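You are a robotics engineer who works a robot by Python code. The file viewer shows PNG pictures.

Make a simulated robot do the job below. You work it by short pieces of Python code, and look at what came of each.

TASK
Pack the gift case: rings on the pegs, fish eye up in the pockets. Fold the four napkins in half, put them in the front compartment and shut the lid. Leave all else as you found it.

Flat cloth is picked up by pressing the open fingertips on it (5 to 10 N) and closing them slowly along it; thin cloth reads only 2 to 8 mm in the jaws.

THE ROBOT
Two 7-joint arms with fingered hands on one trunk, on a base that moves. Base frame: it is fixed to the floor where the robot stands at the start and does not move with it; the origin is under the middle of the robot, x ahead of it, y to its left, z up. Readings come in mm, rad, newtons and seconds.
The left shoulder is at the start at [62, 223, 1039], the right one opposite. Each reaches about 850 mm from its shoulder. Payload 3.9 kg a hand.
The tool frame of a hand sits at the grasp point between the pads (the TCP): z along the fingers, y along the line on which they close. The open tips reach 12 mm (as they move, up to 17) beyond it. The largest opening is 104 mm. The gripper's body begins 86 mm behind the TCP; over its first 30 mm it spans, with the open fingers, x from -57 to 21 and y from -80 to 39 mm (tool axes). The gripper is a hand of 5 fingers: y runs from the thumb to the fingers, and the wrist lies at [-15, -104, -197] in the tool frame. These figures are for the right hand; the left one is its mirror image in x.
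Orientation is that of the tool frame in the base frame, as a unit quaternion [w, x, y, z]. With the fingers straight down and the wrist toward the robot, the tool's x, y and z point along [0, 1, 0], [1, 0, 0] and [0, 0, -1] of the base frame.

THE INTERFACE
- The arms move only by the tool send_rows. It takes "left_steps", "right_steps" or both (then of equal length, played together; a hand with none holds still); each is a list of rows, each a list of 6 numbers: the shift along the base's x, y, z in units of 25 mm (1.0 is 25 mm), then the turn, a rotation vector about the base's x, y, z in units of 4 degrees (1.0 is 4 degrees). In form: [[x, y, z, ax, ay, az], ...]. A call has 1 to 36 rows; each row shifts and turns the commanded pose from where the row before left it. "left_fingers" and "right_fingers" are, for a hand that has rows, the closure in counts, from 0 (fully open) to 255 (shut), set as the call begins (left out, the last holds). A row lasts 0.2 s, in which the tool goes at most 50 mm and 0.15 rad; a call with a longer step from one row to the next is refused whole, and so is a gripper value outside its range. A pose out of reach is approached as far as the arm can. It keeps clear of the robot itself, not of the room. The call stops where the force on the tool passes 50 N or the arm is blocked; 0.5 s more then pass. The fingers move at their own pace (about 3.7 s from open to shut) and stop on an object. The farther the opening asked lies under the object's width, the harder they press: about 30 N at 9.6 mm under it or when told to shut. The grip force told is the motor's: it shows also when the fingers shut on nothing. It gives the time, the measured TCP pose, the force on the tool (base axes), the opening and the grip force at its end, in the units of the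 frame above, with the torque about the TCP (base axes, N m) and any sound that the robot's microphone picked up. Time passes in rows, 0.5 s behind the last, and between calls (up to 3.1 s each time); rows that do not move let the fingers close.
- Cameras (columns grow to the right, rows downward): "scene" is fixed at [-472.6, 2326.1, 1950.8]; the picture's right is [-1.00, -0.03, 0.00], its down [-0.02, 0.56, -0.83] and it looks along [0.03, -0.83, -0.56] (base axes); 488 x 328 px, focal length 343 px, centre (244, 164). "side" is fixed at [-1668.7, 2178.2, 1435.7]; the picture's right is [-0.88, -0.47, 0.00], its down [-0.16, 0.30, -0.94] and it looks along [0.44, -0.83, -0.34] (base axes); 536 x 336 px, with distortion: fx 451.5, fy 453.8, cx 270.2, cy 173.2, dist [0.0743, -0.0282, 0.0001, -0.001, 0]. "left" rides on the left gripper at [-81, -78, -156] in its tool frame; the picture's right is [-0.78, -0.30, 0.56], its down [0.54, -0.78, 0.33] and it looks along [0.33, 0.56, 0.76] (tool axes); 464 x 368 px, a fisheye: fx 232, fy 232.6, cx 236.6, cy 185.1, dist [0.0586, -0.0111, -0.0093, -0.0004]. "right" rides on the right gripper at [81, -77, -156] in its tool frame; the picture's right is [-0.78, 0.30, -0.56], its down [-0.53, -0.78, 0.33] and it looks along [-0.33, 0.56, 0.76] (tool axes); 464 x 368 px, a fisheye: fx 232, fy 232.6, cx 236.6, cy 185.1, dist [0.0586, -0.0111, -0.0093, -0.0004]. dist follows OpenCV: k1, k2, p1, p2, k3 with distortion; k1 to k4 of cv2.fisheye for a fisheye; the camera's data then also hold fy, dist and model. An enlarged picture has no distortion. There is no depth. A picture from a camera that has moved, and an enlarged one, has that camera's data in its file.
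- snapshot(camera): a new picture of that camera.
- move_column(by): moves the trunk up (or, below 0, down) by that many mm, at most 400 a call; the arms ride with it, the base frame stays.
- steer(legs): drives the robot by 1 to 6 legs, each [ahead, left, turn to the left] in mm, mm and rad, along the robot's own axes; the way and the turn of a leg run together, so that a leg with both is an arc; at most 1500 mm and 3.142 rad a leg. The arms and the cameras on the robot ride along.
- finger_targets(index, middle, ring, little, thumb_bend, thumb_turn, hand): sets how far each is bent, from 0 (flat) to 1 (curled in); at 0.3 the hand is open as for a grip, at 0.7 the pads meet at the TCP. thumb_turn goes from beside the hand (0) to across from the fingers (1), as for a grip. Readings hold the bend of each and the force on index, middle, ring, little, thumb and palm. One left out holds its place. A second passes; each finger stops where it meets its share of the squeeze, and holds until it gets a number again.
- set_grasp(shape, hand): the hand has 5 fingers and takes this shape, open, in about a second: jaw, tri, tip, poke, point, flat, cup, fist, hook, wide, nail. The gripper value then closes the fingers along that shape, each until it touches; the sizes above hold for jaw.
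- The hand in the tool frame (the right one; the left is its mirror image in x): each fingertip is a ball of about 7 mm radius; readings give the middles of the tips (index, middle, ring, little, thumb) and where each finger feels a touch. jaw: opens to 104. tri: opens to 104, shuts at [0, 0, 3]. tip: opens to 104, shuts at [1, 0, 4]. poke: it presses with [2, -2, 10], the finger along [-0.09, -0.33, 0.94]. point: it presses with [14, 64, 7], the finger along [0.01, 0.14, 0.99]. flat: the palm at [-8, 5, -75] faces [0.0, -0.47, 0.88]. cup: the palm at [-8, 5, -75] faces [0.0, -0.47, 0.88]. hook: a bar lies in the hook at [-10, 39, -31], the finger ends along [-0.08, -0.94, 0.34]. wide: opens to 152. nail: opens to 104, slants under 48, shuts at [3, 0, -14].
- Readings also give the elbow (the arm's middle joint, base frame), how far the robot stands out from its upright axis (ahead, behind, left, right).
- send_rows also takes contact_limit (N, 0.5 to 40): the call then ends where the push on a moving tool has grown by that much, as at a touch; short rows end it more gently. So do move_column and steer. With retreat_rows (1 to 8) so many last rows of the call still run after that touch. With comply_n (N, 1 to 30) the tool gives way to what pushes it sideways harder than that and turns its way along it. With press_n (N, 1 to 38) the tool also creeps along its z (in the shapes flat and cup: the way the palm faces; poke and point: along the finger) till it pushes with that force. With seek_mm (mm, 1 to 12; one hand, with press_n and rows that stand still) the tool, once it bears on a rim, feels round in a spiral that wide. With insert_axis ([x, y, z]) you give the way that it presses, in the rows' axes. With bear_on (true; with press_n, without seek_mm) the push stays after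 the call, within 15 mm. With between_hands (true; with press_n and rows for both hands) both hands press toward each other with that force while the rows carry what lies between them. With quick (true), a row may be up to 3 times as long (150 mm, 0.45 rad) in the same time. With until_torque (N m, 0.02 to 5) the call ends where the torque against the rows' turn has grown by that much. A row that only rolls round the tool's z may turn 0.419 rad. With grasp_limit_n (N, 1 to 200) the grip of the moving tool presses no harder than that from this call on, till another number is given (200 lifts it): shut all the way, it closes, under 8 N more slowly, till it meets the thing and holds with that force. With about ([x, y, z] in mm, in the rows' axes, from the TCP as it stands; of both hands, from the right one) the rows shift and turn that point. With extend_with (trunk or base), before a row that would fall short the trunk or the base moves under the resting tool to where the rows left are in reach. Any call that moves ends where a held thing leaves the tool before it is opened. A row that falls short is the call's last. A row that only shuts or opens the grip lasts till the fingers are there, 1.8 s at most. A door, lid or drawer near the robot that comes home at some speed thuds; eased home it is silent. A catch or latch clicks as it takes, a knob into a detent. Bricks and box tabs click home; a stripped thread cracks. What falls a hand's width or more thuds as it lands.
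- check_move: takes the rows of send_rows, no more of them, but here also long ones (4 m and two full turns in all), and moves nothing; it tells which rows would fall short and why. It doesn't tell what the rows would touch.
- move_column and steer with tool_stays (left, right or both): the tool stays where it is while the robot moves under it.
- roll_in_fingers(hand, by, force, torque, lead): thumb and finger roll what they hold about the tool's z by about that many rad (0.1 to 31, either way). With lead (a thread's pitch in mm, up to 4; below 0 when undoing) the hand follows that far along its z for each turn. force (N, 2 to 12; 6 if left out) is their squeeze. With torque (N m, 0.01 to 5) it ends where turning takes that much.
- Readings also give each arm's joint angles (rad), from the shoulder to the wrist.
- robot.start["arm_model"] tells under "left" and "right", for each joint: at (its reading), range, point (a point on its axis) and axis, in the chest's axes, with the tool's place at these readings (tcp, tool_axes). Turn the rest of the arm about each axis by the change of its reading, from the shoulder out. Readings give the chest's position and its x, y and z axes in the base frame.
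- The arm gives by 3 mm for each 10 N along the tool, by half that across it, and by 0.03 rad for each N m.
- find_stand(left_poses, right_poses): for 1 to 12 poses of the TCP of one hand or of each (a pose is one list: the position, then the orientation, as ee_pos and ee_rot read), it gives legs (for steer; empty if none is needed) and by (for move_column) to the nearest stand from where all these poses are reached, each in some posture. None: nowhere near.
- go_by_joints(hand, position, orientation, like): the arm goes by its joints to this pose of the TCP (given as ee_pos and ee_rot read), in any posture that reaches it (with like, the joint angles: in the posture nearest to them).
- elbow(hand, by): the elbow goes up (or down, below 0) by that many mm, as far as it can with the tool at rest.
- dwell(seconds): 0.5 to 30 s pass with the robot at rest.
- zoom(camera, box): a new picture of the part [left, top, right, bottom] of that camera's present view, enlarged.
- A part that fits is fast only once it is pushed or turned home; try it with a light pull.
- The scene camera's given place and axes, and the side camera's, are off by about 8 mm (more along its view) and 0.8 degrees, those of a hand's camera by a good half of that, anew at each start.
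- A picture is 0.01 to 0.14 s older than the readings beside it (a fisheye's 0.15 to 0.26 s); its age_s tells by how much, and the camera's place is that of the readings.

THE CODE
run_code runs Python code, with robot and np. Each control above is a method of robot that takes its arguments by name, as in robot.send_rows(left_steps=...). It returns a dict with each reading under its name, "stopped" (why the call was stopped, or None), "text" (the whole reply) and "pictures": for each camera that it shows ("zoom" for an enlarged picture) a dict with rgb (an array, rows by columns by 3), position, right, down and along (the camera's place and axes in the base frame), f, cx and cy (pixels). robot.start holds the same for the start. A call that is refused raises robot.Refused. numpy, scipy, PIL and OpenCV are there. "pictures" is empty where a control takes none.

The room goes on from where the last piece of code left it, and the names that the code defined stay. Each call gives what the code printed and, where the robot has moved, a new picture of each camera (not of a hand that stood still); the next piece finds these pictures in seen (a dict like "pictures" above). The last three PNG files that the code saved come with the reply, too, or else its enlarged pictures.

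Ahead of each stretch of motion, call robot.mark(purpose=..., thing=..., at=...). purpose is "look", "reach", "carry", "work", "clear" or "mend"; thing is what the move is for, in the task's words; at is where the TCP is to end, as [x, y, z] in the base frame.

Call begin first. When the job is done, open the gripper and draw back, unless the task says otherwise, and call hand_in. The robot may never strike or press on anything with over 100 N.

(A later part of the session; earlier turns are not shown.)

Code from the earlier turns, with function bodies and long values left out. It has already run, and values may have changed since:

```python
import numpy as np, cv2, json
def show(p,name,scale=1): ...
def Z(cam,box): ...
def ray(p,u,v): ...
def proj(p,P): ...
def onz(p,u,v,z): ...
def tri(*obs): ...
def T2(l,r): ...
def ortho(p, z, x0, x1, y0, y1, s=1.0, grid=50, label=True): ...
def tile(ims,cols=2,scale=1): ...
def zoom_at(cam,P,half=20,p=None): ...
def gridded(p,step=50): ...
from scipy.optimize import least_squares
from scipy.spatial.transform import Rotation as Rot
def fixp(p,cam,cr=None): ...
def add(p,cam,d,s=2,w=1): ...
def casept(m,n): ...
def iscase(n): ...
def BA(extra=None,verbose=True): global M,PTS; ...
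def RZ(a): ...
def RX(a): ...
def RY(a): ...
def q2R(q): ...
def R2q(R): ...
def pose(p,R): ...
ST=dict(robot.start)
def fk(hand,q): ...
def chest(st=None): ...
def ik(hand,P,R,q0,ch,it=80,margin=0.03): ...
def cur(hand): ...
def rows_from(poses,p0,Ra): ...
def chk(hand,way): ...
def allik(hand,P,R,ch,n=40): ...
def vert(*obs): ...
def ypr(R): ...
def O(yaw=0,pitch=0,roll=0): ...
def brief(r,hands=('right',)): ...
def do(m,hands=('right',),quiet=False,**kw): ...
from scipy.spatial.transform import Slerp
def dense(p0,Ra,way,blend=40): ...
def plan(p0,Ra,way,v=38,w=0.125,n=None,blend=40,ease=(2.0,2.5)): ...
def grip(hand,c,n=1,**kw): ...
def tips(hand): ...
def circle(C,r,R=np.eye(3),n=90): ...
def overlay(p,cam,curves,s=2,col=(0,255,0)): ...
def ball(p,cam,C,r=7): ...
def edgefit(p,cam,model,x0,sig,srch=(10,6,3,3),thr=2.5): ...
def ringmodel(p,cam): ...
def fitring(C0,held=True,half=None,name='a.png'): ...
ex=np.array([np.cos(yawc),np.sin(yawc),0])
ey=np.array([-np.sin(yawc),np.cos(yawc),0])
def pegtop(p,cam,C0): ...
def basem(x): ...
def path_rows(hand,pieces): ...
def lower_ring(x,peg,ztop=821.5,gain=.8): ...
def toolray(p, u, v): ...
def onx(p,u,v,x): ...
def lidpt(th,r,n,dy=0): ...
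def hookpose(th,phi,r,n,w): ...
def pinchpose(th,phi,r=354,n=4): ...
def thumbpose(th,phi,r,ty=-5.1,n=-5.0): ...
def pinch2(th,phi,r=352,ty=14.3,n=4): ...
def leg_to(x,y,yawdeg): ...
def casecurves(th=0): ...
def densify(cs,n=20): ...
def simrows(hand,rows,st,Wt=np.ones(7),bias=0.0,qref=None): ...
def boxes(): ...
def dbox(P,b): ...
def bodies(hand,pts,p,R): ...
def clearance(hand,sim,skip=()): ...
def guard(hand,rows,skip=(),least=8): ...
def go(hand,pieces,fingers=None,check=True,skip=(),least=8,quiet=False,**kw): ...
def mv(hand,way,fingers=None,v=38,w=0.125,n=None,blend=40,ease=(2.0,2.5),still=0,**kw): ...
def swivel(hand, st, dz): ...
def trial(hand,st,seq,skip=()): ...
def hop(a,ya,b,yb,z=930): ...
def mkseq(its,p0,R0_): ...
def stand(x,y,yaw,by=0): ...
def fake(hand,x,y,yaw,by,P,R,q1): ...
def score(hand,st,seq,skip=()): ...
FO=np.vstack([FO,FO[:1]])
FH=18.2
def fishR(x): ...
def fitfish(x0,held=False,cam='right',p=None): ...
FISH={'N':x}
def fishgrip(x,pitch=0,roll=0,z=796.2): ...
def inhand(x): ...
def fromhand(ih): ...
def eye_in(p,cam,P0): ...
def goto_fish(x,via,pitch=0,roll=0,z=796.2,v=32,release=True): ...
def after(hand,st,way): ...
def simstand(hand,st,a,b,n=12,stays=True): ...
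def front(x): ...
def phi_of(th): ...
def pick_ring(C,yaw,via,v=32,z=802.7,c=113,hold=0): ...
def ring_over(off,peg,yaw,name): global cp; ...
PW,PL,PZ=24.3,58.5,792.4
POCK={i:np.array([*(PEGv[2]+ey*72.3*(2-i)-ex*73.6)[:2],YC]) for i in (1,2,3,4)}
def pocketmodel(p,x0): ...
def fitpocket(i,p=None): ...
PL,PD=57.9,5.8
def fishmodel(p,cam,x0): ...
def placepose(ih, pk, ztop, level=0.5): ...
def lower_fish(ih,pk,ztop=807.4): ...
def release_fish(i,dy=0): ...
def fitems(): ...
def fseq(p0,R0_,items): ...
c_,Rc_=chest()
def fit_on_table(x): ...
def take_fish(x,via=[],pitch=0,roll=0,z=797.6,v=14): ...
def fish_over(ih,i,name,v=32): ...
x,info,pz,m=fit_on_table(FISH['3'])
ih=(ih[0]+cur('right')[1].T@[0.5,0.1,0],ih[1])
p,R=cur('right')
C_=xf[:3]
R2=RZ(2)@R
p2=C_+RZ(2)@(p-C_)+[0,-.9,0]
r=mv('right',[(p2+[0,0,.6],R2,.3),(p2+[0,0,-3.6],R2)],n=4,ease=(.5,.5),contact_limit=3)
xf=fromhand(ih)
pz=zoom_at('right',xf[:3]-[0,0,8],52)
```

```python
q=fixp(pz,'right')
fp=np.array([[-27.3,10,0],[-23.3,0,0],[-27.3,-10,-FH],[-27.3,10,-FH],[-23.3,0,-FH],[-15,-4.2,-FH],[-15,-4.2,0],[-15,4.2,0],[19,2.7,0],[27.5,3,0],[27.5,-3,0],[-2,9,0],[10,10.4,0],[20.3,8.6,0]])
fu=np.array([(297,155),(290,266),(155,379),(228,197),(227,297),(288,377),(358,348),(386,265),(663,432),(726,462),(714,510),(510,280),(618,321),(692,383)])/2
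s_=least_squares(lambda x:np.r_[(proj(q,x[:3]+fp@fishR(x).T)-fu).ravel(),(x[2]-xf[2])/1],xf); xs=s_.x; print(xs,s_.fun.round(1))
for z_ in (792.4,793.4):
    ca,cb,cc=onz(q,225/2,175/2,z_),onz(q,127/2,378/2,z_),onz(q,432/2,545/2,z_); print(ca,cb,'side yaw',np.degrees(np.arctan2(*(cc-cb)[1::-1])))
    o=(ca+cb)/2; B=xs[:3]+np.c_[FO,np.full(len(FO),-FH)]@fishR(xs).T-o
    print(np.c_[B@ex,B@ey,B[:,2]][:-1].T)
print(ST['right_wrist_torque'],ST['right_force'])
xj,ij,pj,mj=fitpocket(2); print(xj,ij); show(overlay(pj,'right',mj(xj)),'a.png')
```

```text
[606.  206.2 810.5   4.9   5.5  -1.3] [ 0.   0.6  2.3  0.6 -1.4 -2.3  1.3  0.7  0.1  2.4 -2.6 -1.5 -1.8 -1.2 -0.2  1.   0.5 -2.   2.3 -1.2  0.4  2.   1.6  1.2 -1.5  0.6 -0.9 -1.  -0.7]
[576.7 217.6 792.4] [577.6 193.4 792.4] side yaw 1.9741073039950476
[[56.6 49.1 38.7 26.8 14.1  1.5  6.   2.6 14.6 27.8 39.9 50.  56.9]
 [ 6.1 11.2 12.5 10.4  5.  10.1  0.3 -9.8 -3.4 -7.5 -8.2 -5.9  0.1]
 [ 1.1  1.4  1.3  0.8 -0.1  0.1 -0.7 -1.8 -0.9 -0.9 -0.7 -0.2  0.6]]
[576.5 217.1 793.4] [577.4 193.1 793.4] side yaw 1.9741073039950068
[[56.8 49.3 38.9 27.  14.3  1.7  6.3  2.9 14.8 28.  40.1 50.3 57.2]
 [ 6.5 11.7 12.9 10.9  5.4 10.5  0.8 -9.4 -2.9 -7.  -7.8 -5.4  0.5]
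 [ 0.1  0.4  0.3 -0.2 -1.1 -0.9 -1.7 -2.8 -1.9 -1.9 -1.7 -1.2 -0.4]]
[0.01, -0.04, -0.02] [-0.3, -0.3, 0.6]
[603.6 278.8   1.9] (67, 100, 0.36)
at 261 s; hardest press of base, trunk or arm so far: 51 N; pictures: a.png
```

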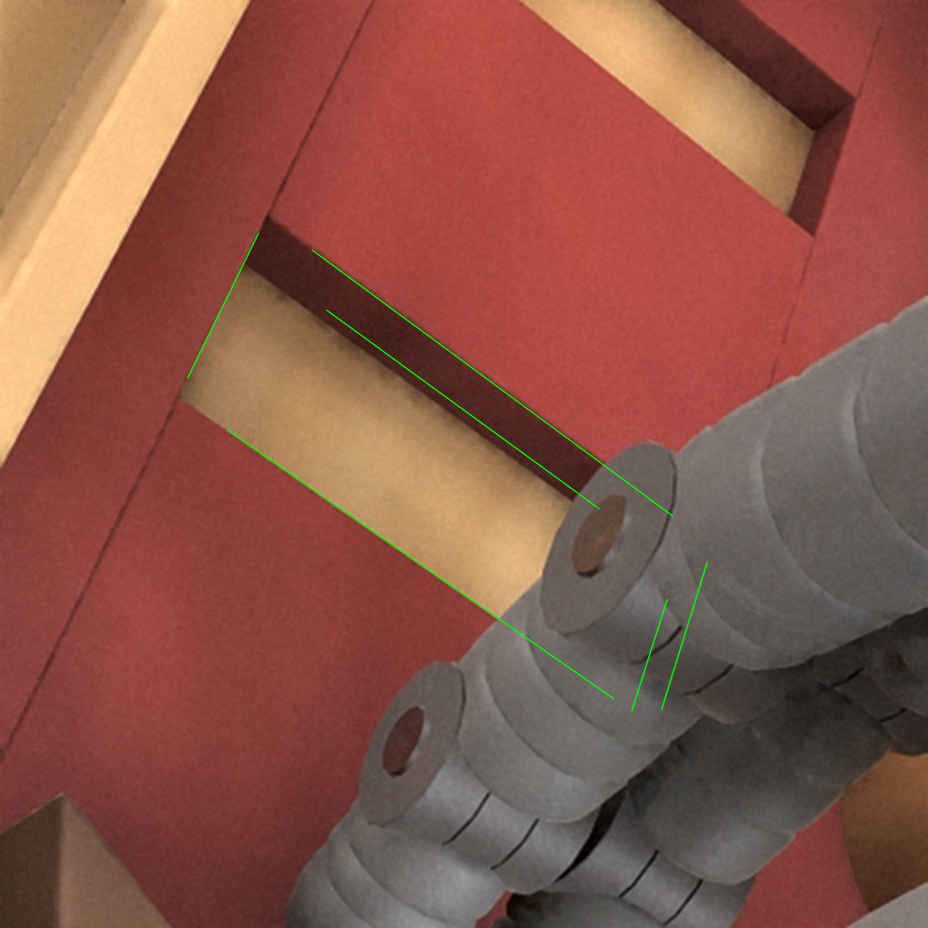

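```python
p,R=cur('right'); C_=xs[:3]; R2=RZ(-2.5)@R; p2=C_+RZ(-2.5)@(p-C_)+[-.4,-1.7,0]
r=go('right',[([(p2+[0,0,1.5],R2)],dict(n=2,ease=(.5,.5))),([(p2+[0,0,-3.4],R2)],dict(n=3,ease=(.5,.5)))],contact_limit=3)
xf=fromhand(ih); print(xf)
pz=zoom_at('right',xf[:3]-[0,0,8],52); show(pz,'a.png',2)
```

```text
clear: [(35, 'palm', 'case', 4), (39, 'elbow', 'post', 4), (51, 'upper', 'post', 4)] elbow-> [ 350.   10. 1088.]
t=262.6 stop=None base=[71.4, 463.1, 0.643]
  right p=[614.7, 205.6, 807.6] ypr=[88.2  0.  -0.1] F=[0.1, -0.4, 1.4] open=13.0 grip=8.0 ff=[6.7, 3.1, 0.0, 0.0, 8.4, 0.0] elbow=[349.0, 12.0, 1089.0] q=[1.34, 2.02, -1.46, 1.77, 2.37, -1.09, -1.42]
  extra {'right_touch': [[7.8, 10.8, 7.0], [-8.5, 9.5, 4.7], None, None, [-0.4, -11.8, 2.9]], "right joints allow a turn about the tool's z of": [1.571, -1.745], 'hardest press of base, trunk or arm so far': '51 N', 'stops so far': 1}
[605.2 205.3 808.4   1.6  -0.2  -0.1]
at 263 s; hardest press of base, trunk or arm so far: 51 N; pictures: scene, side, a.png
```

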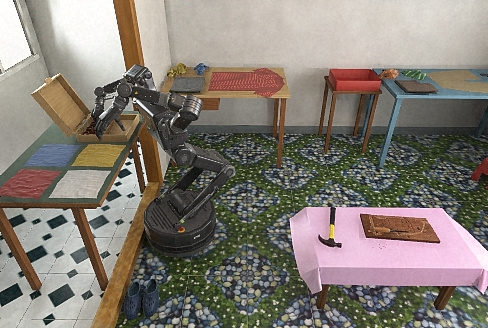

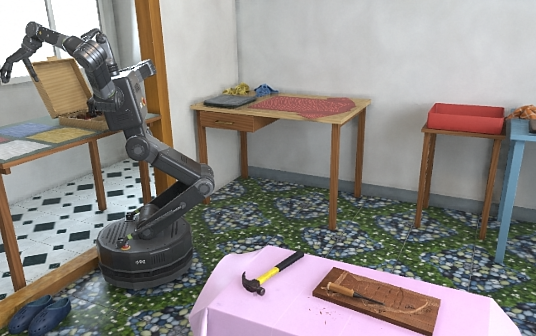

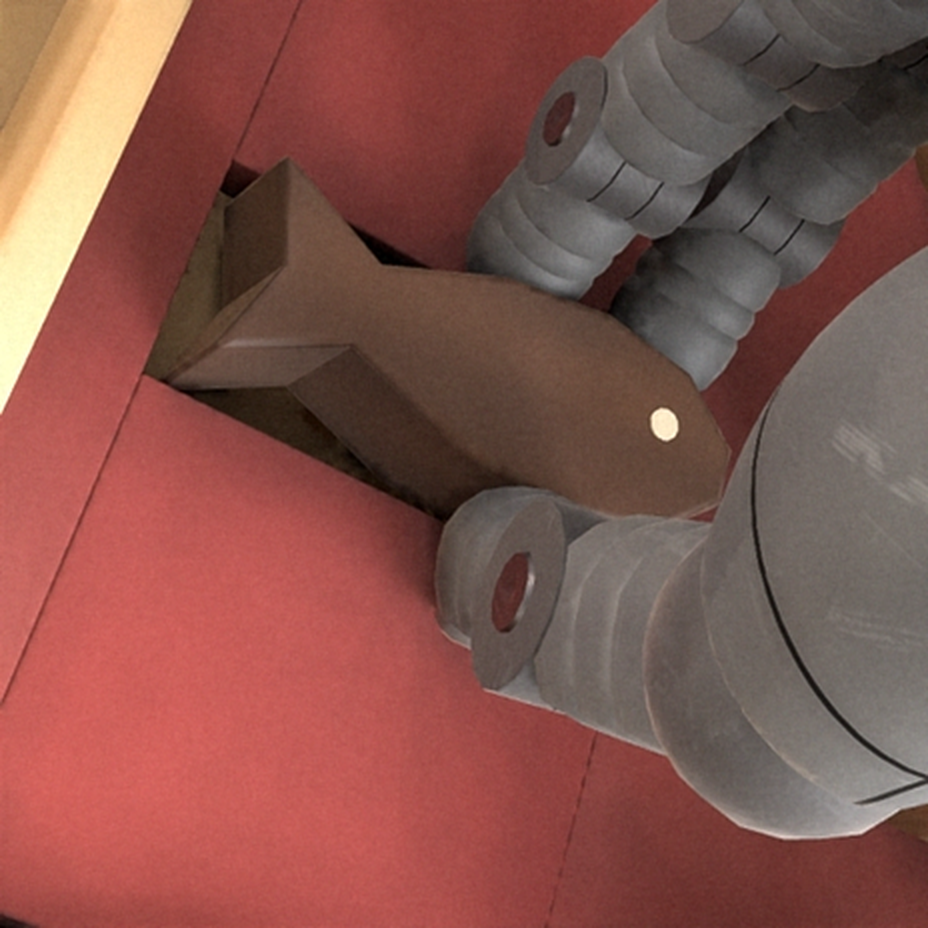

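```python
release_fish(3); import shutil; shutil.copy('a.png','c.png')
p,R=cur('right'); g=fishgrip(FISH['4'],2)
robot.mark(purpose='reach',thing='third fish',at=g[0].tolist())
def take_fish(x,via=[],pitch=0,roll=0,z=797.2,v=14,c=176):
    g=fishgrip(x,pitch,roll,z)
    go('right',[(via+[(g[0]+[0,0,30],g[1],14),g],dict(v=v,ease=(2,4)))],fingers=c)
    x,info,pz,m=fit_on_table(x); e=fishgrip(x,pitch,roll,z)[0]-cur('right')[0]; print('  fish',x,info,'err',e)
    assert np.linalg.norm(e)<6.5 and info[2]<1
    r=go('right',[([(cur('right')[0]+e*[1,1,0],cur('right')[1])],dict(n=1)),('hold',3)],fingers=240,check=False,quiet=True,grasp_limit_n=8); print('  held',r['right_opening'],r['right_finger forces'])
    assert 13<r['right_opening']<23
    x,info,pz,m=fit_on_table(x); print('  in hand',x,info); show(overlay(pz,'right',m(x)),'b.png')
    return inhand(x)
ih=take_fish(FISH['4'],via=[([625,170,880],O(80),20),([688,18,878],O(25,2),55),([g[0][0]-5,g[0][1],860],g[1],25)],pitch=2,v=32)
pk=fish_over(ih,2,'third fish'); show(pk,'b.png',2)
```

```text
clear: [(37, 'palm', 'case', 0), (39, 'elbow', 'post', 1), (51, 'upper', 'post', 1)] elbow-> [ 341.    9. 1095.]
  in pocket [604.9 203.7 806.5   1.1   1.8   0.1] (134, 143, 0.53)
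  clear: [(30, 'fore', 'post', 10), (41, 'elbow', 'post', 0), (47, 'cam', 'lid', 17)] elbow-> [ 426.   41. 1068.]
t=269.4 stop=None base=[71.4, 463.1, 0.643]
  right p=[812.4, -6.5, 797.1] ypr=[11.9  2.1  0.2] F=[-0.8, -0.2, 1.3] open=30.0 grip=0.1 ff=[0.0, 1.1, 0.1, 0.0, 0.0, 0.0] elbow=[426.0, 43.0, 1068.0] q=[1.11, 1.77, -1.38, 0.93, 2.38, -0.71, -0.69]
  extra {'right_touch': [None, [-7.7, 42.4, 0.1], None, None, None], "right joints allow a turn about the tool's z of": [0.349, -0.349], 'hardest press of base, trunk or arm so far': '51 N', 'stops so far': 1}
  fish [809.1   1.5 798.2 -77.8   0.    0. ] (136, 143, 0.73) err [-1.5 -0.9  0.1]
  held 17.0 [3.9, 3.3, 0.0, 0.0, 7.2, 0.0]
  in hand [811.3   1.5 798.2 -74.8   0.    0. ] (133, 143, 0.76)
  clear: [(31, 'fore', 'post', 5), (40, 'elbow', 'post', 15), (51, 'cam', 'lid', 0)] elbow-> [ 372.   16. 1087.]
t=275.0 stop=None base=[71.4, 463.1, 0.643]
  right p=[611.9, 278.4, 822.8] ypr=[89.1  2.2  0.2] F=[-0.5, -0.1, -0.1] open=17.5 grip=8.3 ff=[4.1, 3.5, 0.0, 0.0, 7.9, 0.0] elbow=[371.0, 19.0, 1087.0] q=[1.3, 1.96, -1.34, 1.9, 2.33, -1.0, -1.23]
  extra {'right_touch': [[8.7, 10.9, 3.8], [-8.5, 11.5, 2.9], None, None, [1.0, -11.2, 3.3]], "right joints allow a turn about the tool's z of": [0.873, -1.745], 'hardest press of base, trunk or arm so far': '51 N', 'stops so far': 1}
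  from neighbour [602.3 277.1   2.4] (62, 100, 0.23)
  fish [603.2 279.9 824.4   2.5   0.3   0. ]
at 275 s; hardest press of base, trunk or arm so far: 51 N; pictures: scene, right, side, c.png, a.png, b.png
```

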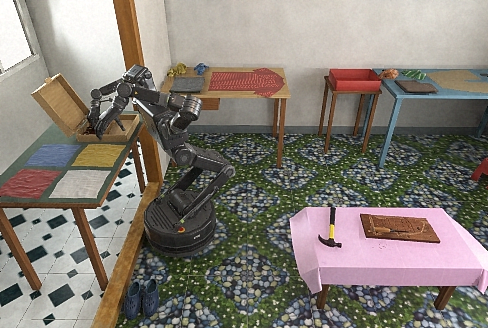

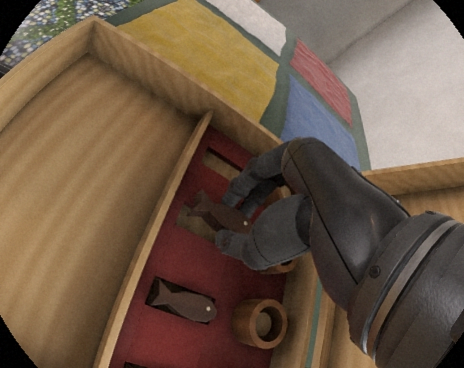

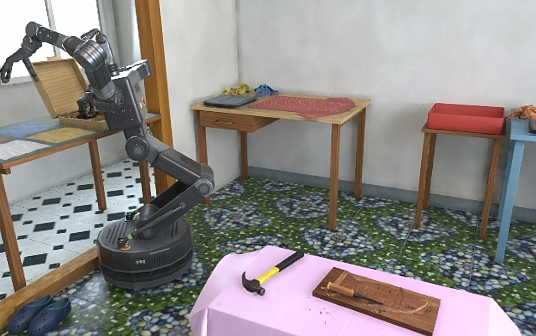

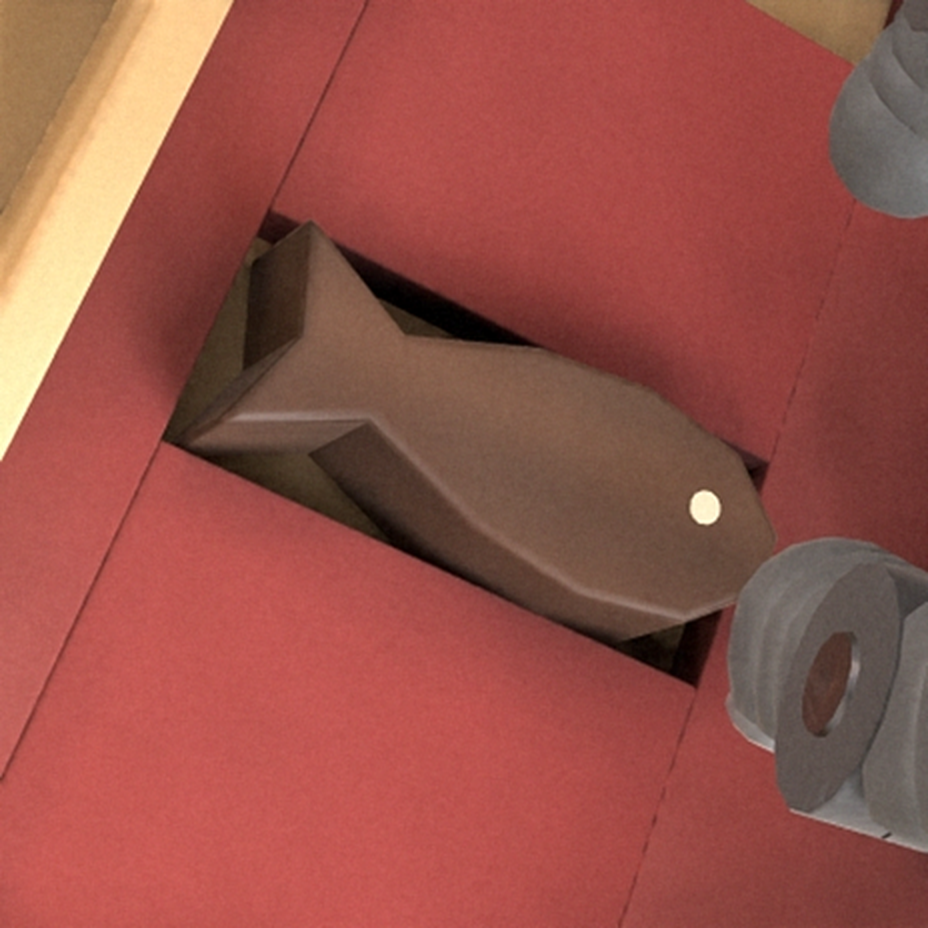

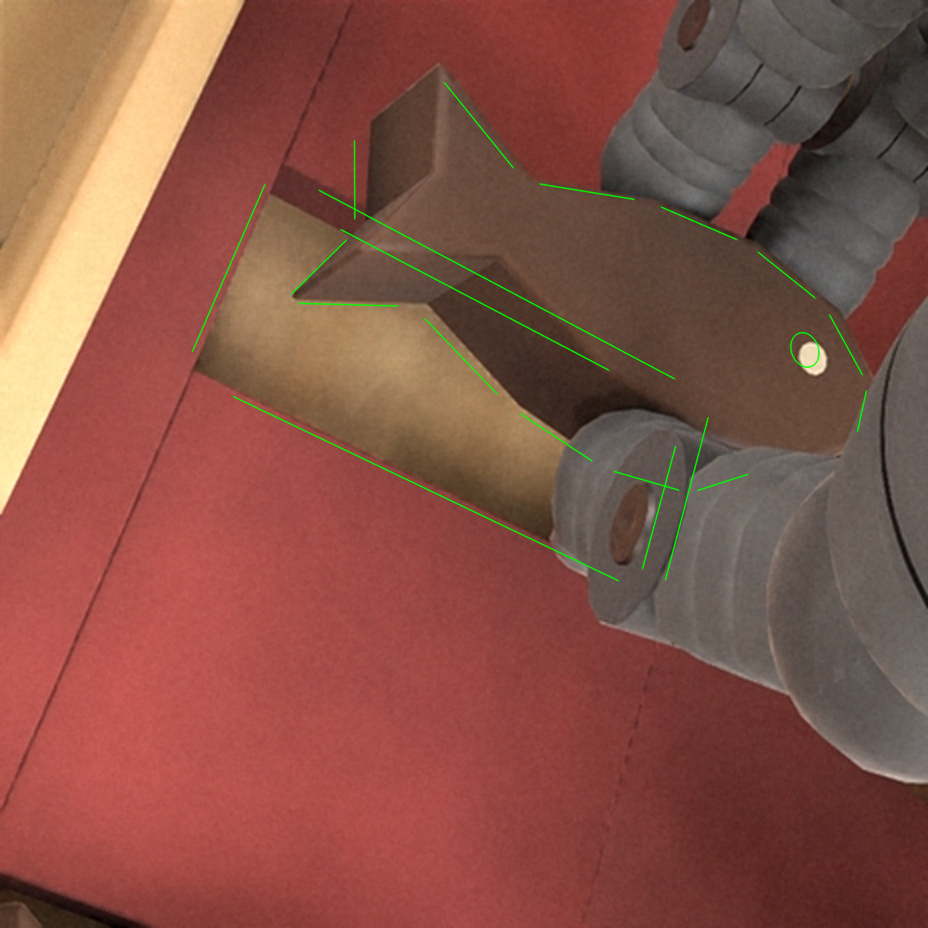

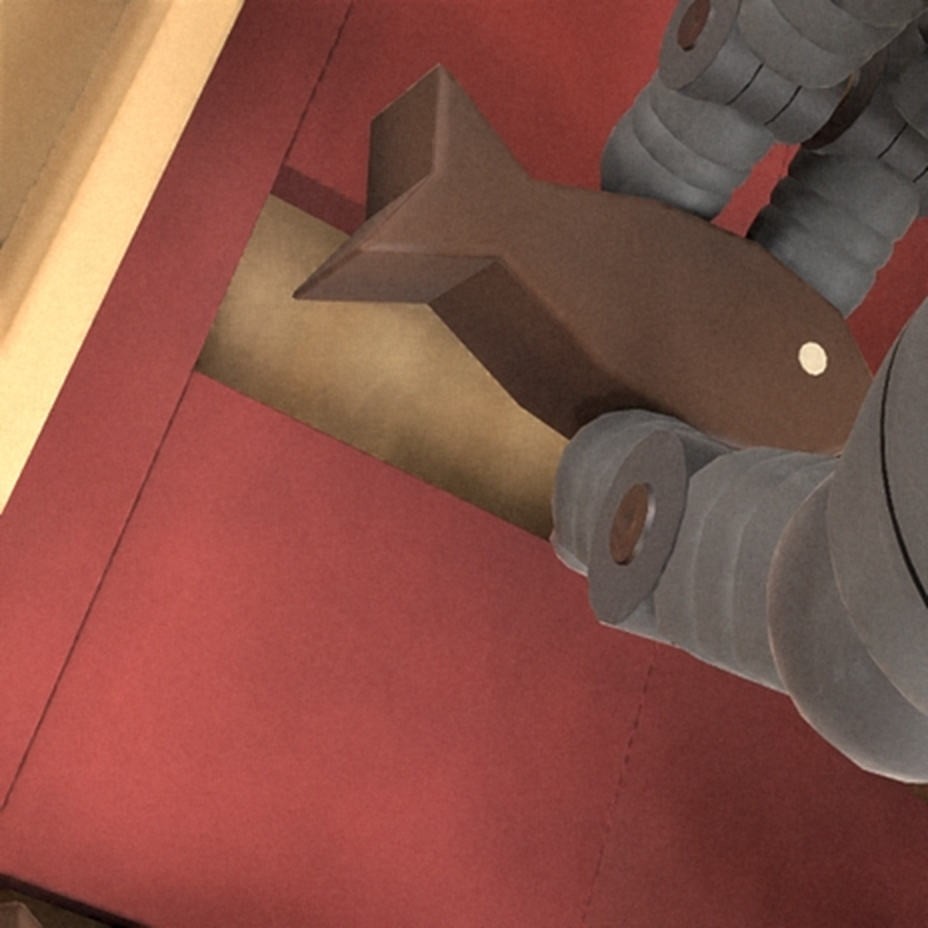

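```python
FP=dict(tl=[-27.3,10,0],tn=[-23.3,0,0],br=[-27.3,-10,-FH],bl=[-27.3,10,-FH],bn=[-23.3,0,-FH],bw=[-15,-4.2,-FH],tw=[-15,-4.2,0],lw=[-15,4.2,0],eye=[19,2.7,0],l1=[-2,9,0],l2=[10,10.4,0],l3=[20.3,8.6,0],b1=[-2,-9,-FH],nl=[27.5,3,0],nr=[27.5,-3,0])
def pnp(pk,d,ih,corners):
    q=fixp(pk,'right'); xf=fromhand(ih); fp=np.array([FP[k] for k in d]); fu=np.array(list(d.values()))/2
    s_=least_squares(lambda x:np.r_[(proj(q,x[:3]+fp@fishR(x).T)-fu).ravel(),(x[2]-xf[2])/.4],xf); xs=s_.x; print('fish',xf,'->',xs,'rms',s_.fun.std().round(2))
    ca,cb,cc=[onz(q,u/2,v/2,793.2) for u,v in corners]; yaw=np.degrees(np.arctan2(*(cc-cb)[1::-1])); c_=(ca+cb)/2+RZ(yaw)@[PL/2,0,0]
    print('pocket',c_,yaw,'width',np.linalg.norm(ca-cb)); return inhand(xs),np.r_[c_[:2],yaw]
ih,POCK[2]=pnp(pk,dict(tl=(440,64),tn=(436,172),br=(292,297),bl=(370,121),bn=(366,221),bw=(429,303),tw=(498,258),lw=(529,178),eye=(813,358),l1=(650,197),l2=(752,240),l3=(833,308),b1=(517,402)),ih,[(287,165),(195,369),(550,542)])
def placepose(ih,pk,ztop,level=.5):
    xf=fromhand(ih); p,R=cur('right')
    R2=RZ(pk[2]-xf[3])@R; mid=ih[0]+ih[1]@[0,0,-FH+1]
    return np.array([pk[0],pk[1],ztop-FH+1])-R2@mid,R2
xf=lower_fish(ih,POCK[2],ztop=809)
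```

```text
fish [603.2 279.9 824.4   2.5   0.3   0. ] -> [603.5 280.3 823.8   0.6   3.7  -3.1] rms 1.73
pocket [603.2 277.4 793.2] 2.097399426401074 width 24.198540837957992
  clear: [(37, 'palm', 'case', 5), (43, 'elbow', 'post', 0), (55, 'upper', 'post', 0)] elbow-> [ 375.   18. 1084.]
t=276.8 stop=None base=[71.4, 463.1, 0.643]
  right p=[610.9, 274.8, 809.3] ypr=[90.5  2.4  0.1] F=[-0.4, -0.2, 2.0] open=17.0 grip=8.6 ff=[4.1, 3.3, 0.1, 0.0, 7.7, 0.0] elbow=[373.0, 20.0, 1085.0] q=[1.3, 1.95, -1.38, 1.88, 2.34, -1.0, -1.29]
  extra {'right_touch': [[9.0, 11.0, 4.9], [-8.7, 11.8, 2.9], None, None, [-0.4, -10.2, 3.1]], "right joints allow a turn about the tool's z of": [0.873, -1.745], 'hardest press of base, trunk or arm so far': '51 N', 'stops so far': 1}
  fish now [602.5 276.5 810.3   1.8   4.   -3.2]
at 277 s; hardest press of base, trunk or arm so far: 51 N; pictures: scene, right, side, a.png
```

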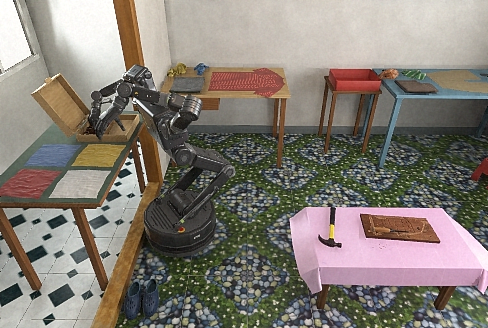

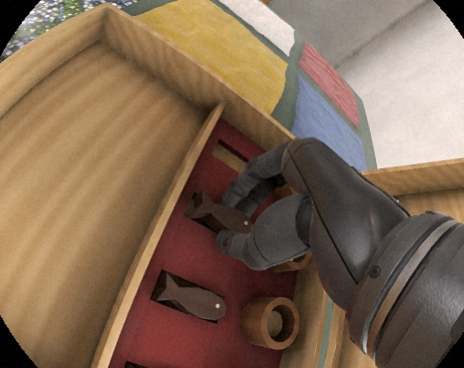

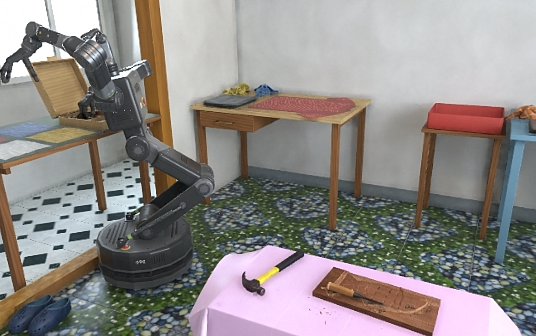

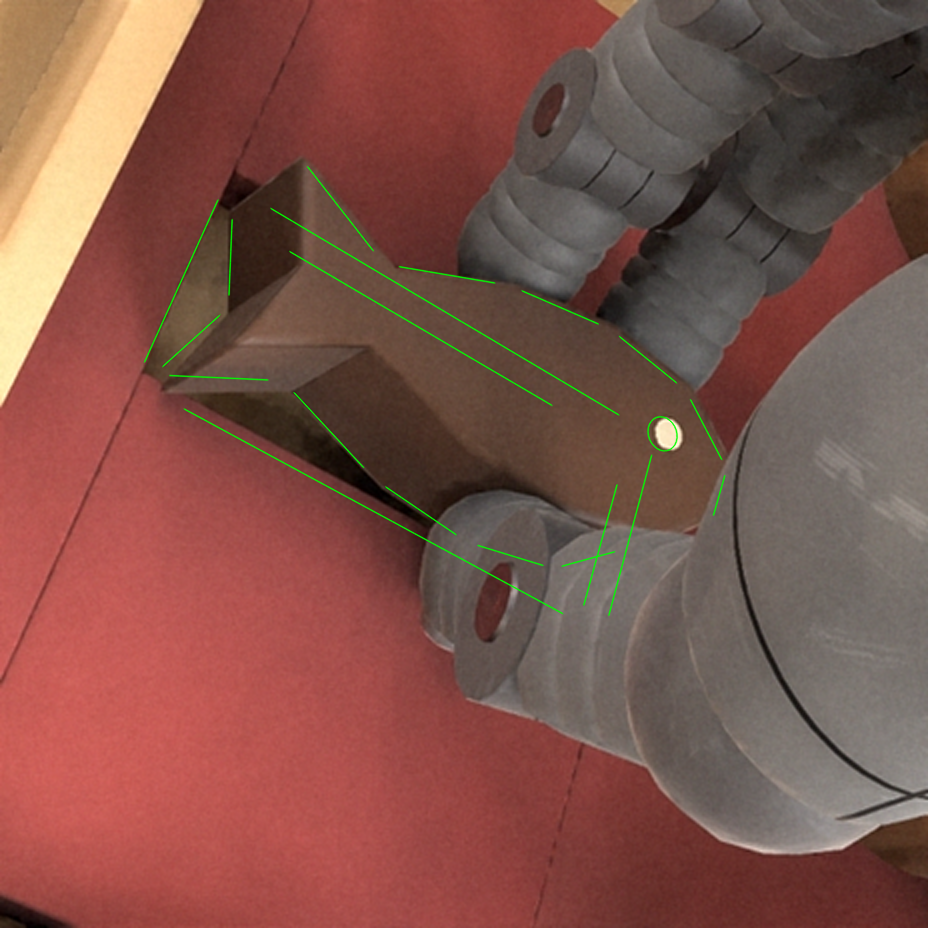

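```python
p,R=cur('right'); p2=p+[0,2.0,0]
r=go('right',[([(p2+[0,0,2.5],R)],dict(n=2,ease=(.5,.5))),([(p2+[0,0,-.8],R)],dict(n=3,ease=(.5,.5)))],contact_limit=3)
xf=fromhand(ih); print(xf)
pz=zoom_at('right',xf[:3]-[0,0,8],52); show(pz,'a.png',2)
```

```text
clear: [(37, 'palm', 'case', 4), (44, 'elbow', 'post', 0), (56, 'upper', 'post', 0)] elbow-> [ 375.   18. 1084.]
t=279.0 stop=None base=[71.4, 463.1, 0.643]
  right p=[610.1, 275.9, 807.5] ypr=[90.5  2.4  0.2] F=[-0.1, 0.1, 0.1] open=18.0 grip=8.1 ff=[4.2, 3.4, 0.0, 0.0, 7.5, 0.0] elbow=[374.0, 20.0, 1085.0] q=[1.3, 1.95, -1.39, 1.89, 2.34, -0.99, -1.29]
  extra {'right_touch': [[9.0, 11.3, 3.7], [-7.5, 10.1, 2.8], None, None, [0.0, -11.5, 3.0]], "right joints allow a turn about the tool's z of": [0.873, -2.443], 'hardest press of base, trunk or arm so far': '51 N', 'stops so far': 1}
[601.7 277.6 808.5   1.9   4.   -3. ]
at 279 s; hardest press of base, trunk or arm so far: 51 N; pictures: scene, side, a.png
```

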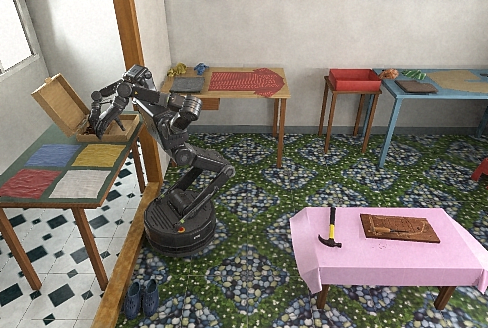

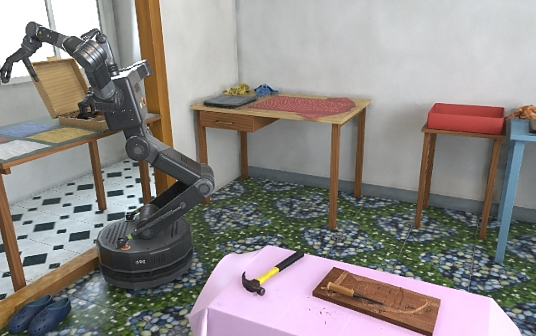

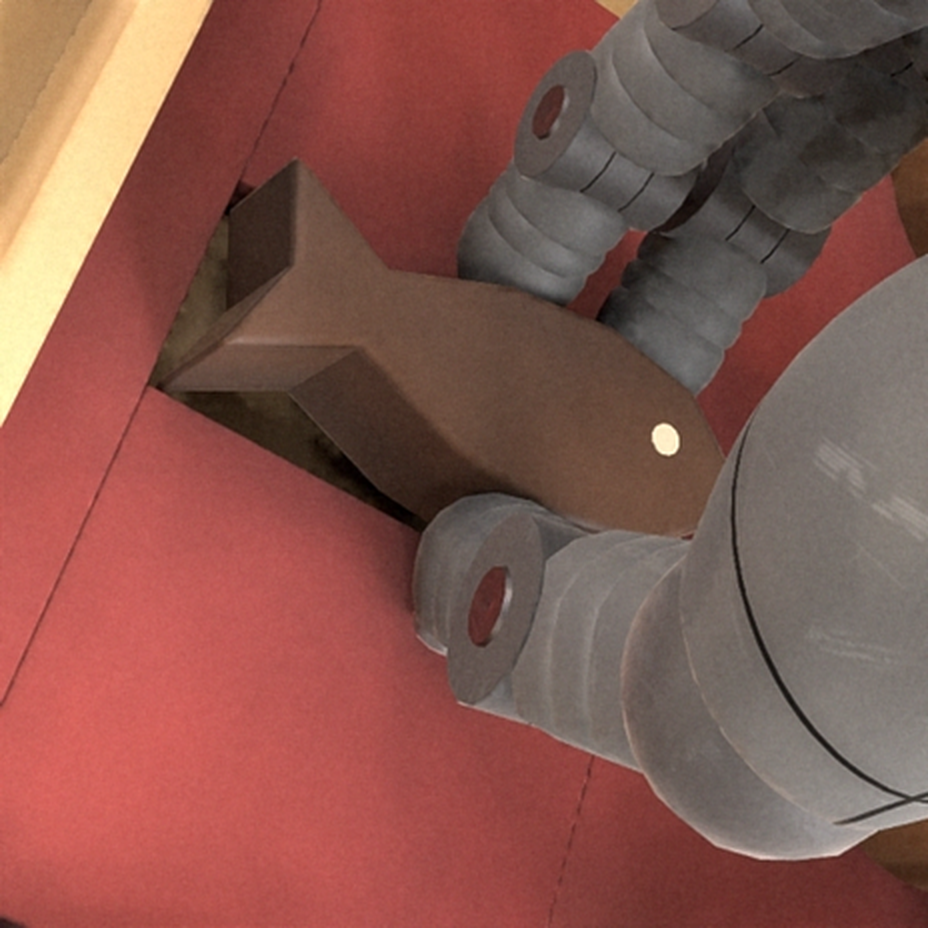

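```python
release_fish(2); shutil.copy('a.png','c.png')
xk,ik_,pk1,mk=fitpocket(1); print('pocket1',xk,ik_); POCK[1]=xk
g=fishgrip(FISH['F'],6,-7,797.4)
via=[([622,240,880],O(82),20),([688,18,878],O(25,4,-3),55),([g[0][0]-8,g[0][1],858],g[1],25)]
_=trial('right',ST,[('F',via+[g])])
robot.mark(purpose='reach',thing='fourth fish',at=g[0].tolist())
ih=take_fish(FISH['F'],via=via,pitch=6,roll=-7,z=797.4,v=32,c=168)
pk=fish_over(ih,1,'fourth fish'); show(pk,'b.png',2)
```

```text
clear: [(37, 'palm', 'case', 0), (42, 'elbow', 'post', 6), (54, 'upper', 'post', 6)] elbow-> [ 365.   15. 1089.]
  in pocket [601.8 276.2 807.7   1.7   2.5   0.1] (132, 143, 0.51)
pocket1 [601.3 351.8   2.3] (66, 100, 0.47)
  F       err  0 [1.07, 1.53, -1.12, 0.54, 2.26, -0.8, -0.93] [ 478.   77. 1023.] [(16, 'cam', 'lid', 19), (31, 'fore', 'post', 11)]
  clear: [(16, 'cam', 'lid', 19), (31, 'fore', 'post', 11), (41, 'elbow', 'post', 1)] elbow-> [ 478.   77. 1022.]
t=286.7 stop=None base=[71.4, 463.1, 0.643]
  right p=[872.8, -20.4, 797.5] ypr=[17.2  5.7 -6.8] F=[-0.9, 0.1, 0.1] open=34.2 grip=0.0 ff=[0.2, 0.0, 0.0, 0.1, 0.0, 0.0] elbow=[479.1, 81.0, 1022.0] q=[1.06, 1.52, -1.09, 0.52, 2.24, -0.82, -0.94]
  extra {"right joints allow a turn about the tool's z of": [0.175, 0.0], 'hardest press of base, trunk or arm so far': '51 N', 'stops so far': 1}
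  fish [870.1 -12.8 798.2 -74.6   0.    0. ] (134, 143, 0.61) err [-0.8 -0.8 -0.1]
  held 17.5 [3.9, 2.8, 0.0, 0.0, 6.8, 0.0]
  in hand [870.4 -11.5 798.2 -70.3   0.    0. ] (139, 143, 0.54)
  clear: [(20, 'cam', 'lid', 0), (33, 'fore', 'post', 6), (44, 'elbow', 'post', 18)] elbow-> [ 391.   25. 1091.]
t=293.0 stop=None base=[71.4, 463.1, 0.643]
  right p=[610.5, 350.1, 824.2] ypr=[89.5  5.8 -7. ] F=[-0.3, 0.0, 0.0] open=17.5 grip=8.1 ff=[4.0, 2.6, 0.0, 0.1, 6.7, 0.1] elbow=[387.0, 26.0, 1088.0] q=[1.23, 1.91, -1.27, 2.07, 2.23, -0.74, -1.1]
  extra {'right_touch': [[7.6, 10.6, 4.5], [-7.6, 9.9, 3.6], None, None, [-1.2, -11.2, 3.5]], "right joints allow a turn about the tool's z of": [0.524, -2.793], 'hardest press of base, trunk or arm so far': '51 N', 'stops so far': 1}
  fish [600.9 351.4 825.2   2.    0.1  -0.2]
at 293 s; hardest press of base, trunk or arm so far: 51 N; pictures: scene, right, side, c.png, a.png, b.png
```

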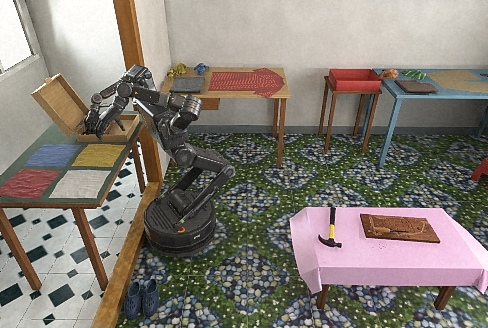

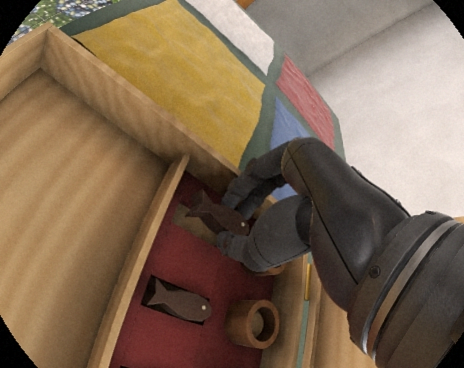

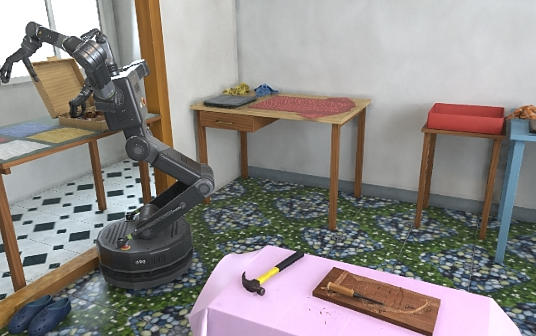

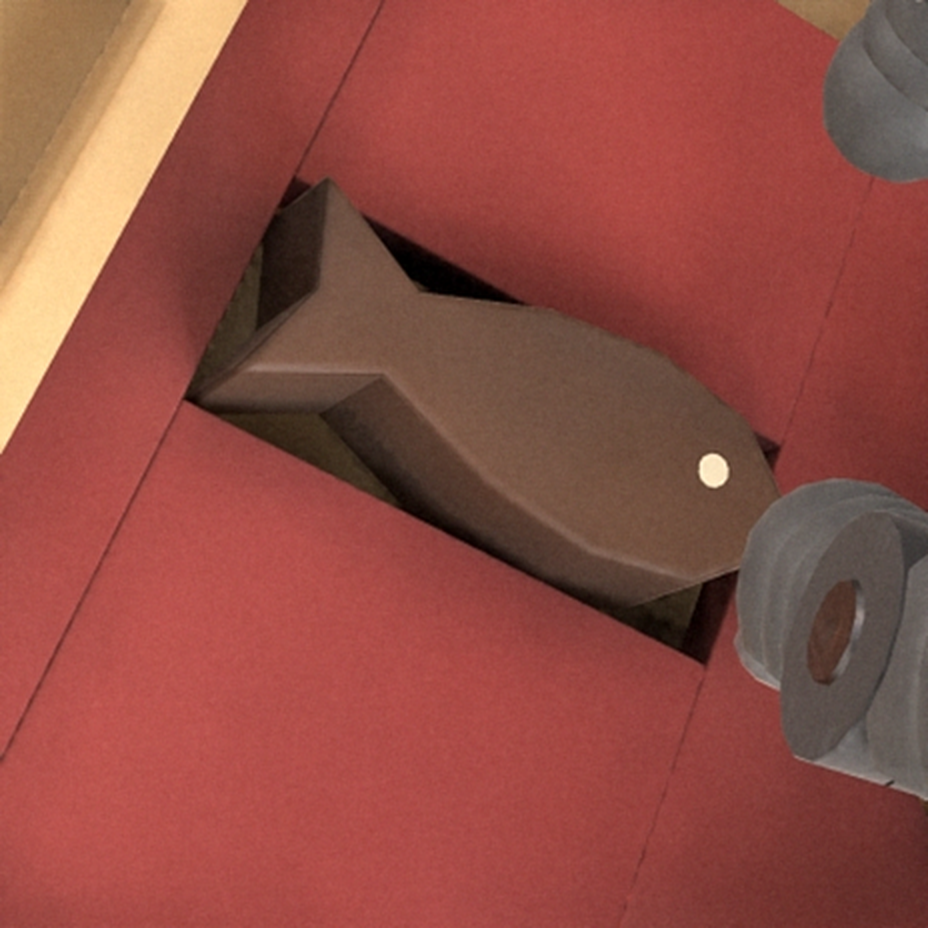

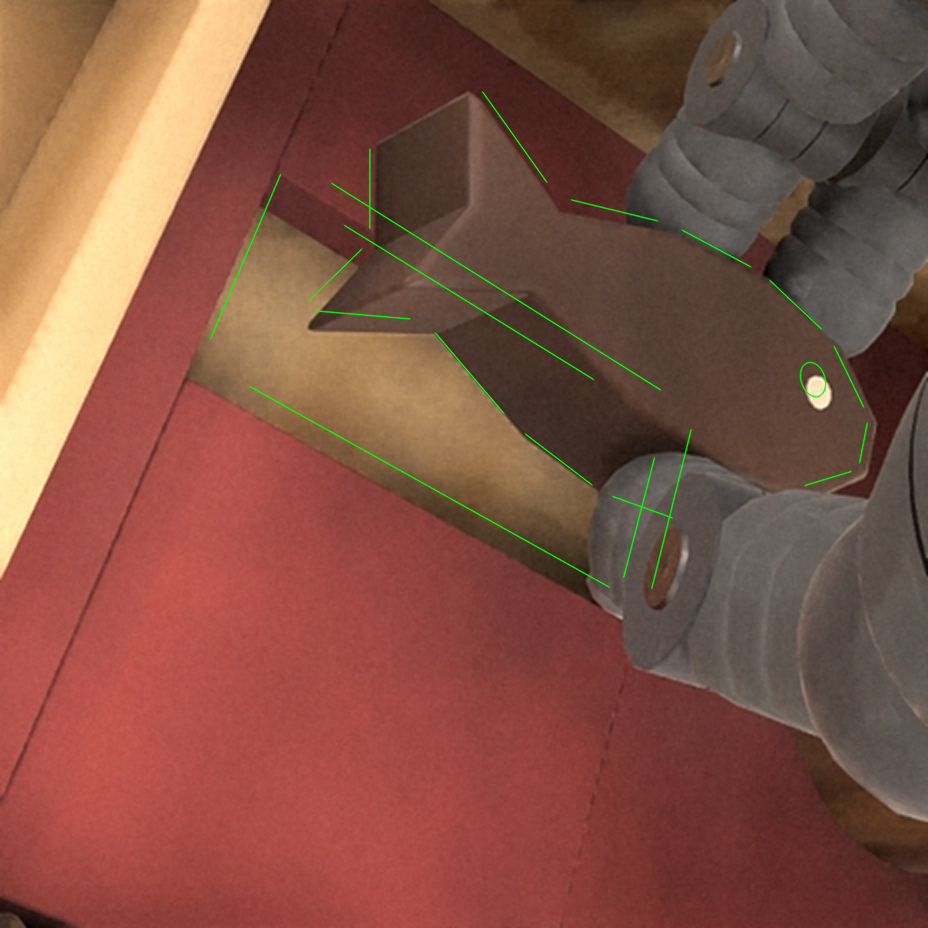

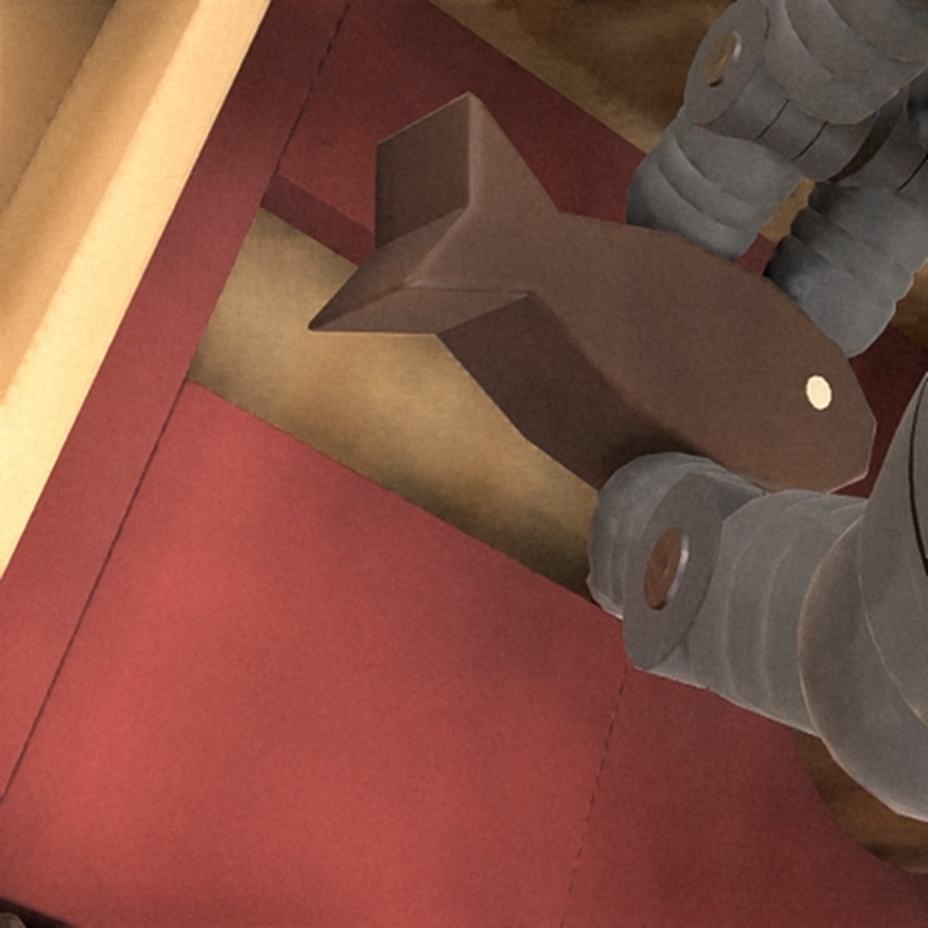

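```python
import inspect
print('ih',ih)
print('POCK',POCK)
print(cur('right'))
```

```text
ih (array([ 9.5,  1.3, -2. ]), array([[-1. ,  0.1, -0.1],
       [ 0. ,  1. ,  0.1],
       [ 0.1,  0.1, -1. ]]))
POCK {1: array([601.3, 351.8,   2.3]), 2: array([603.2, 277.4,   2.1]), 3: array([605.7, 207.4,   2.1]), 4: array([608.3, 134. ,   1.9])}
(array([610.5, 350.1, 824.2]), array([[-1. ,  0. ,  0.1],
       [ 0. ,  1. ,  0.1],
       [-0.1,  0.1, -1. ]]))
at 293 s; hardest press of base, trunk or arm so far: 51 N; pictures: none, as the robot has not moved
```

```python
np.set_printoptions(precision=2,suppress=True)
ih_old=ih; P1_old=POCK[1].copy()
d=dict(tl=(470,92), tn=(467,208), br=(307,328), bl=(377,146), bn=(374,251), bw=(437,333), tw=(530,293), lw=(559,212), eye=(819,392), l1=(678,234), l2=(765,277), l3=(842,349), nl=(877,422), nr=(867,475), b1=(528,438))
ih_n,P1=pnp(pk,d,ih,[(276,173),(187,378),(592,600)])
print(P1,P1_old, fromhand(ih_n), fromhand(ih_old))
print(placepose(ih_n,P1,809,0)[0],placepose(ih_old,P1_old,809,0)[0],placepose(ih_old,P1,809,0)[0])
print(PZ,FH,PL)
show(overlay(pk,'right',pocketmodel(pk,P1)(P1)+fishmodel(pk,'right',fromhand(ih_n))(fromhand(ih_n))),'a.png')
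```

```text
fish [600.88 351.41 825.17   2.     0.06  -0.21] -> [602.06 350.75 824.17   2.69   4.37  -2.62] rms 1.79
pocket [600.5  348.98 793.2 ] 2.4305802465231605 width 24.05904733992426
[600.5  348.98   2.43] [601.26 351.79   2.31] [602.06 350.75 824.17   2.58   4.37  -2.62] [600.88 351.41 825.17   2.     0.06  -0.21]
[608.15 347.   808.96] [610.82 350.52 808.03] [610.07 347.73 808.03]
792.4 18.2 57.9
at 293 s; hardest press of base, trunk or arm so far: 51 N; pictures: a.png
```

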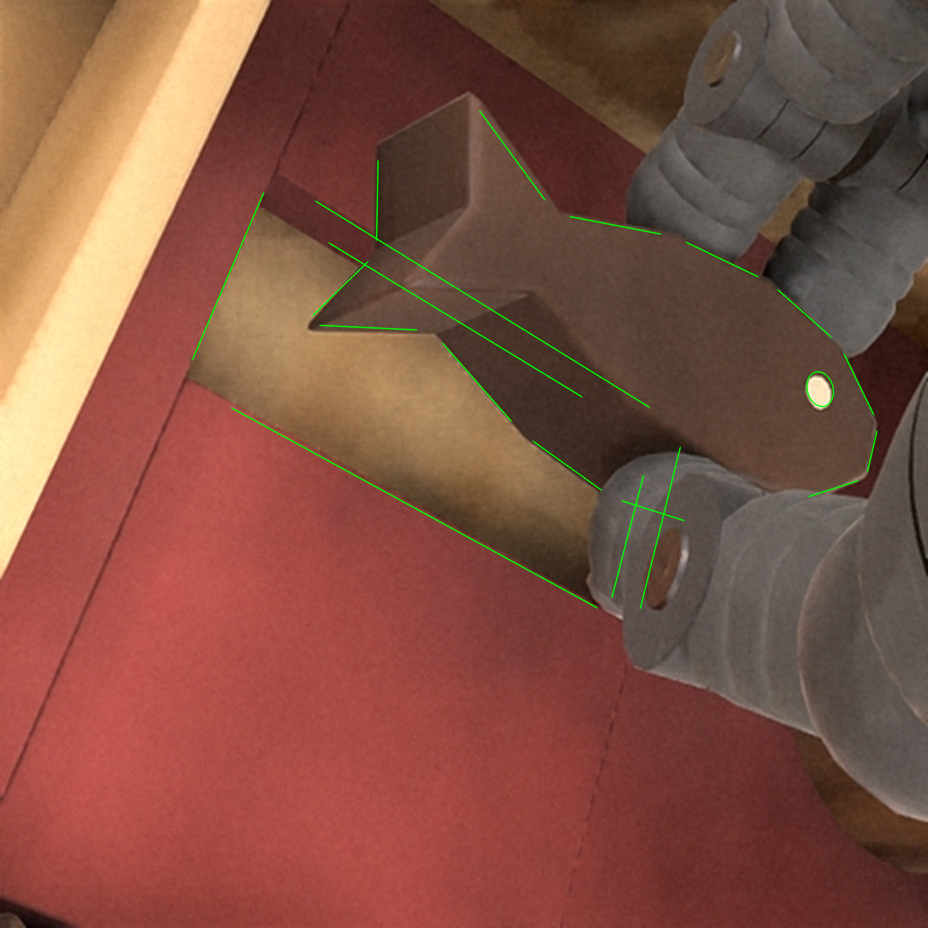

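```python
ih=ih_n; POCK[1]=P1+[0.3,0.7,0]
a_,_=placepose(ih,POCK[1],808,0)
robot.mark(purpose='carry',thing='fish',at=[float(v) for v in a_])
xf=lower_fish(ih,POCK[1],807.9)
print(cur('right')[0])
```

```text
clear: [(37, 'palm', 'case', 5), (50, 'elbow', 'post', 2), (62, 'upper', 'post', 2)] elbow-> [ 390.   24. 1086.]
t=294.8 stop=stopped in row 6 (right hand): the force on the tool changed by as much as was asked; the commanded pose now lies on the row's line, as far along as the tool got base=[71.4, 463.1, 0.643]
  right p=[608.3, 348.3, 810.2] ypr=[89.53  5.66 -6.86] F=[-0.7, 0.1, 0.3] open=17.8 grip=8.3 ff=[4.2, 2.7, 0.1, 0.0, 6.7, 0.0] elbow=[388.0, 26.0, 1087.0] q=[1.22, 1.91, -1.31, 2.07, 2.23, -0.71, -1.14]
  extra {'right_touch': [[9.1, 10.8, 4.3], [-7.9, 9.5, 2.5], None, None, [-0.3, -10.4, 2.4]], "right joints allow a turn about the tool's z of": [0.349, -2.793], 'hardest press of base, trunk or arm so far': '51 N', 'stops so far': 1, 'stopped in row 6 (right hand)': "the force on the tool changed by as much as was asked; the commanded pose now lies on the row's line, as far along as the tool got"}
  fish now [599.86 348.95 810.19   2.59   4.25  -2.51]
[608.3 348.3 810.2]
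at 295 s; hardest press of base, trunk or arm so far: 51 N; pictures: scene, right, side, a.png
```

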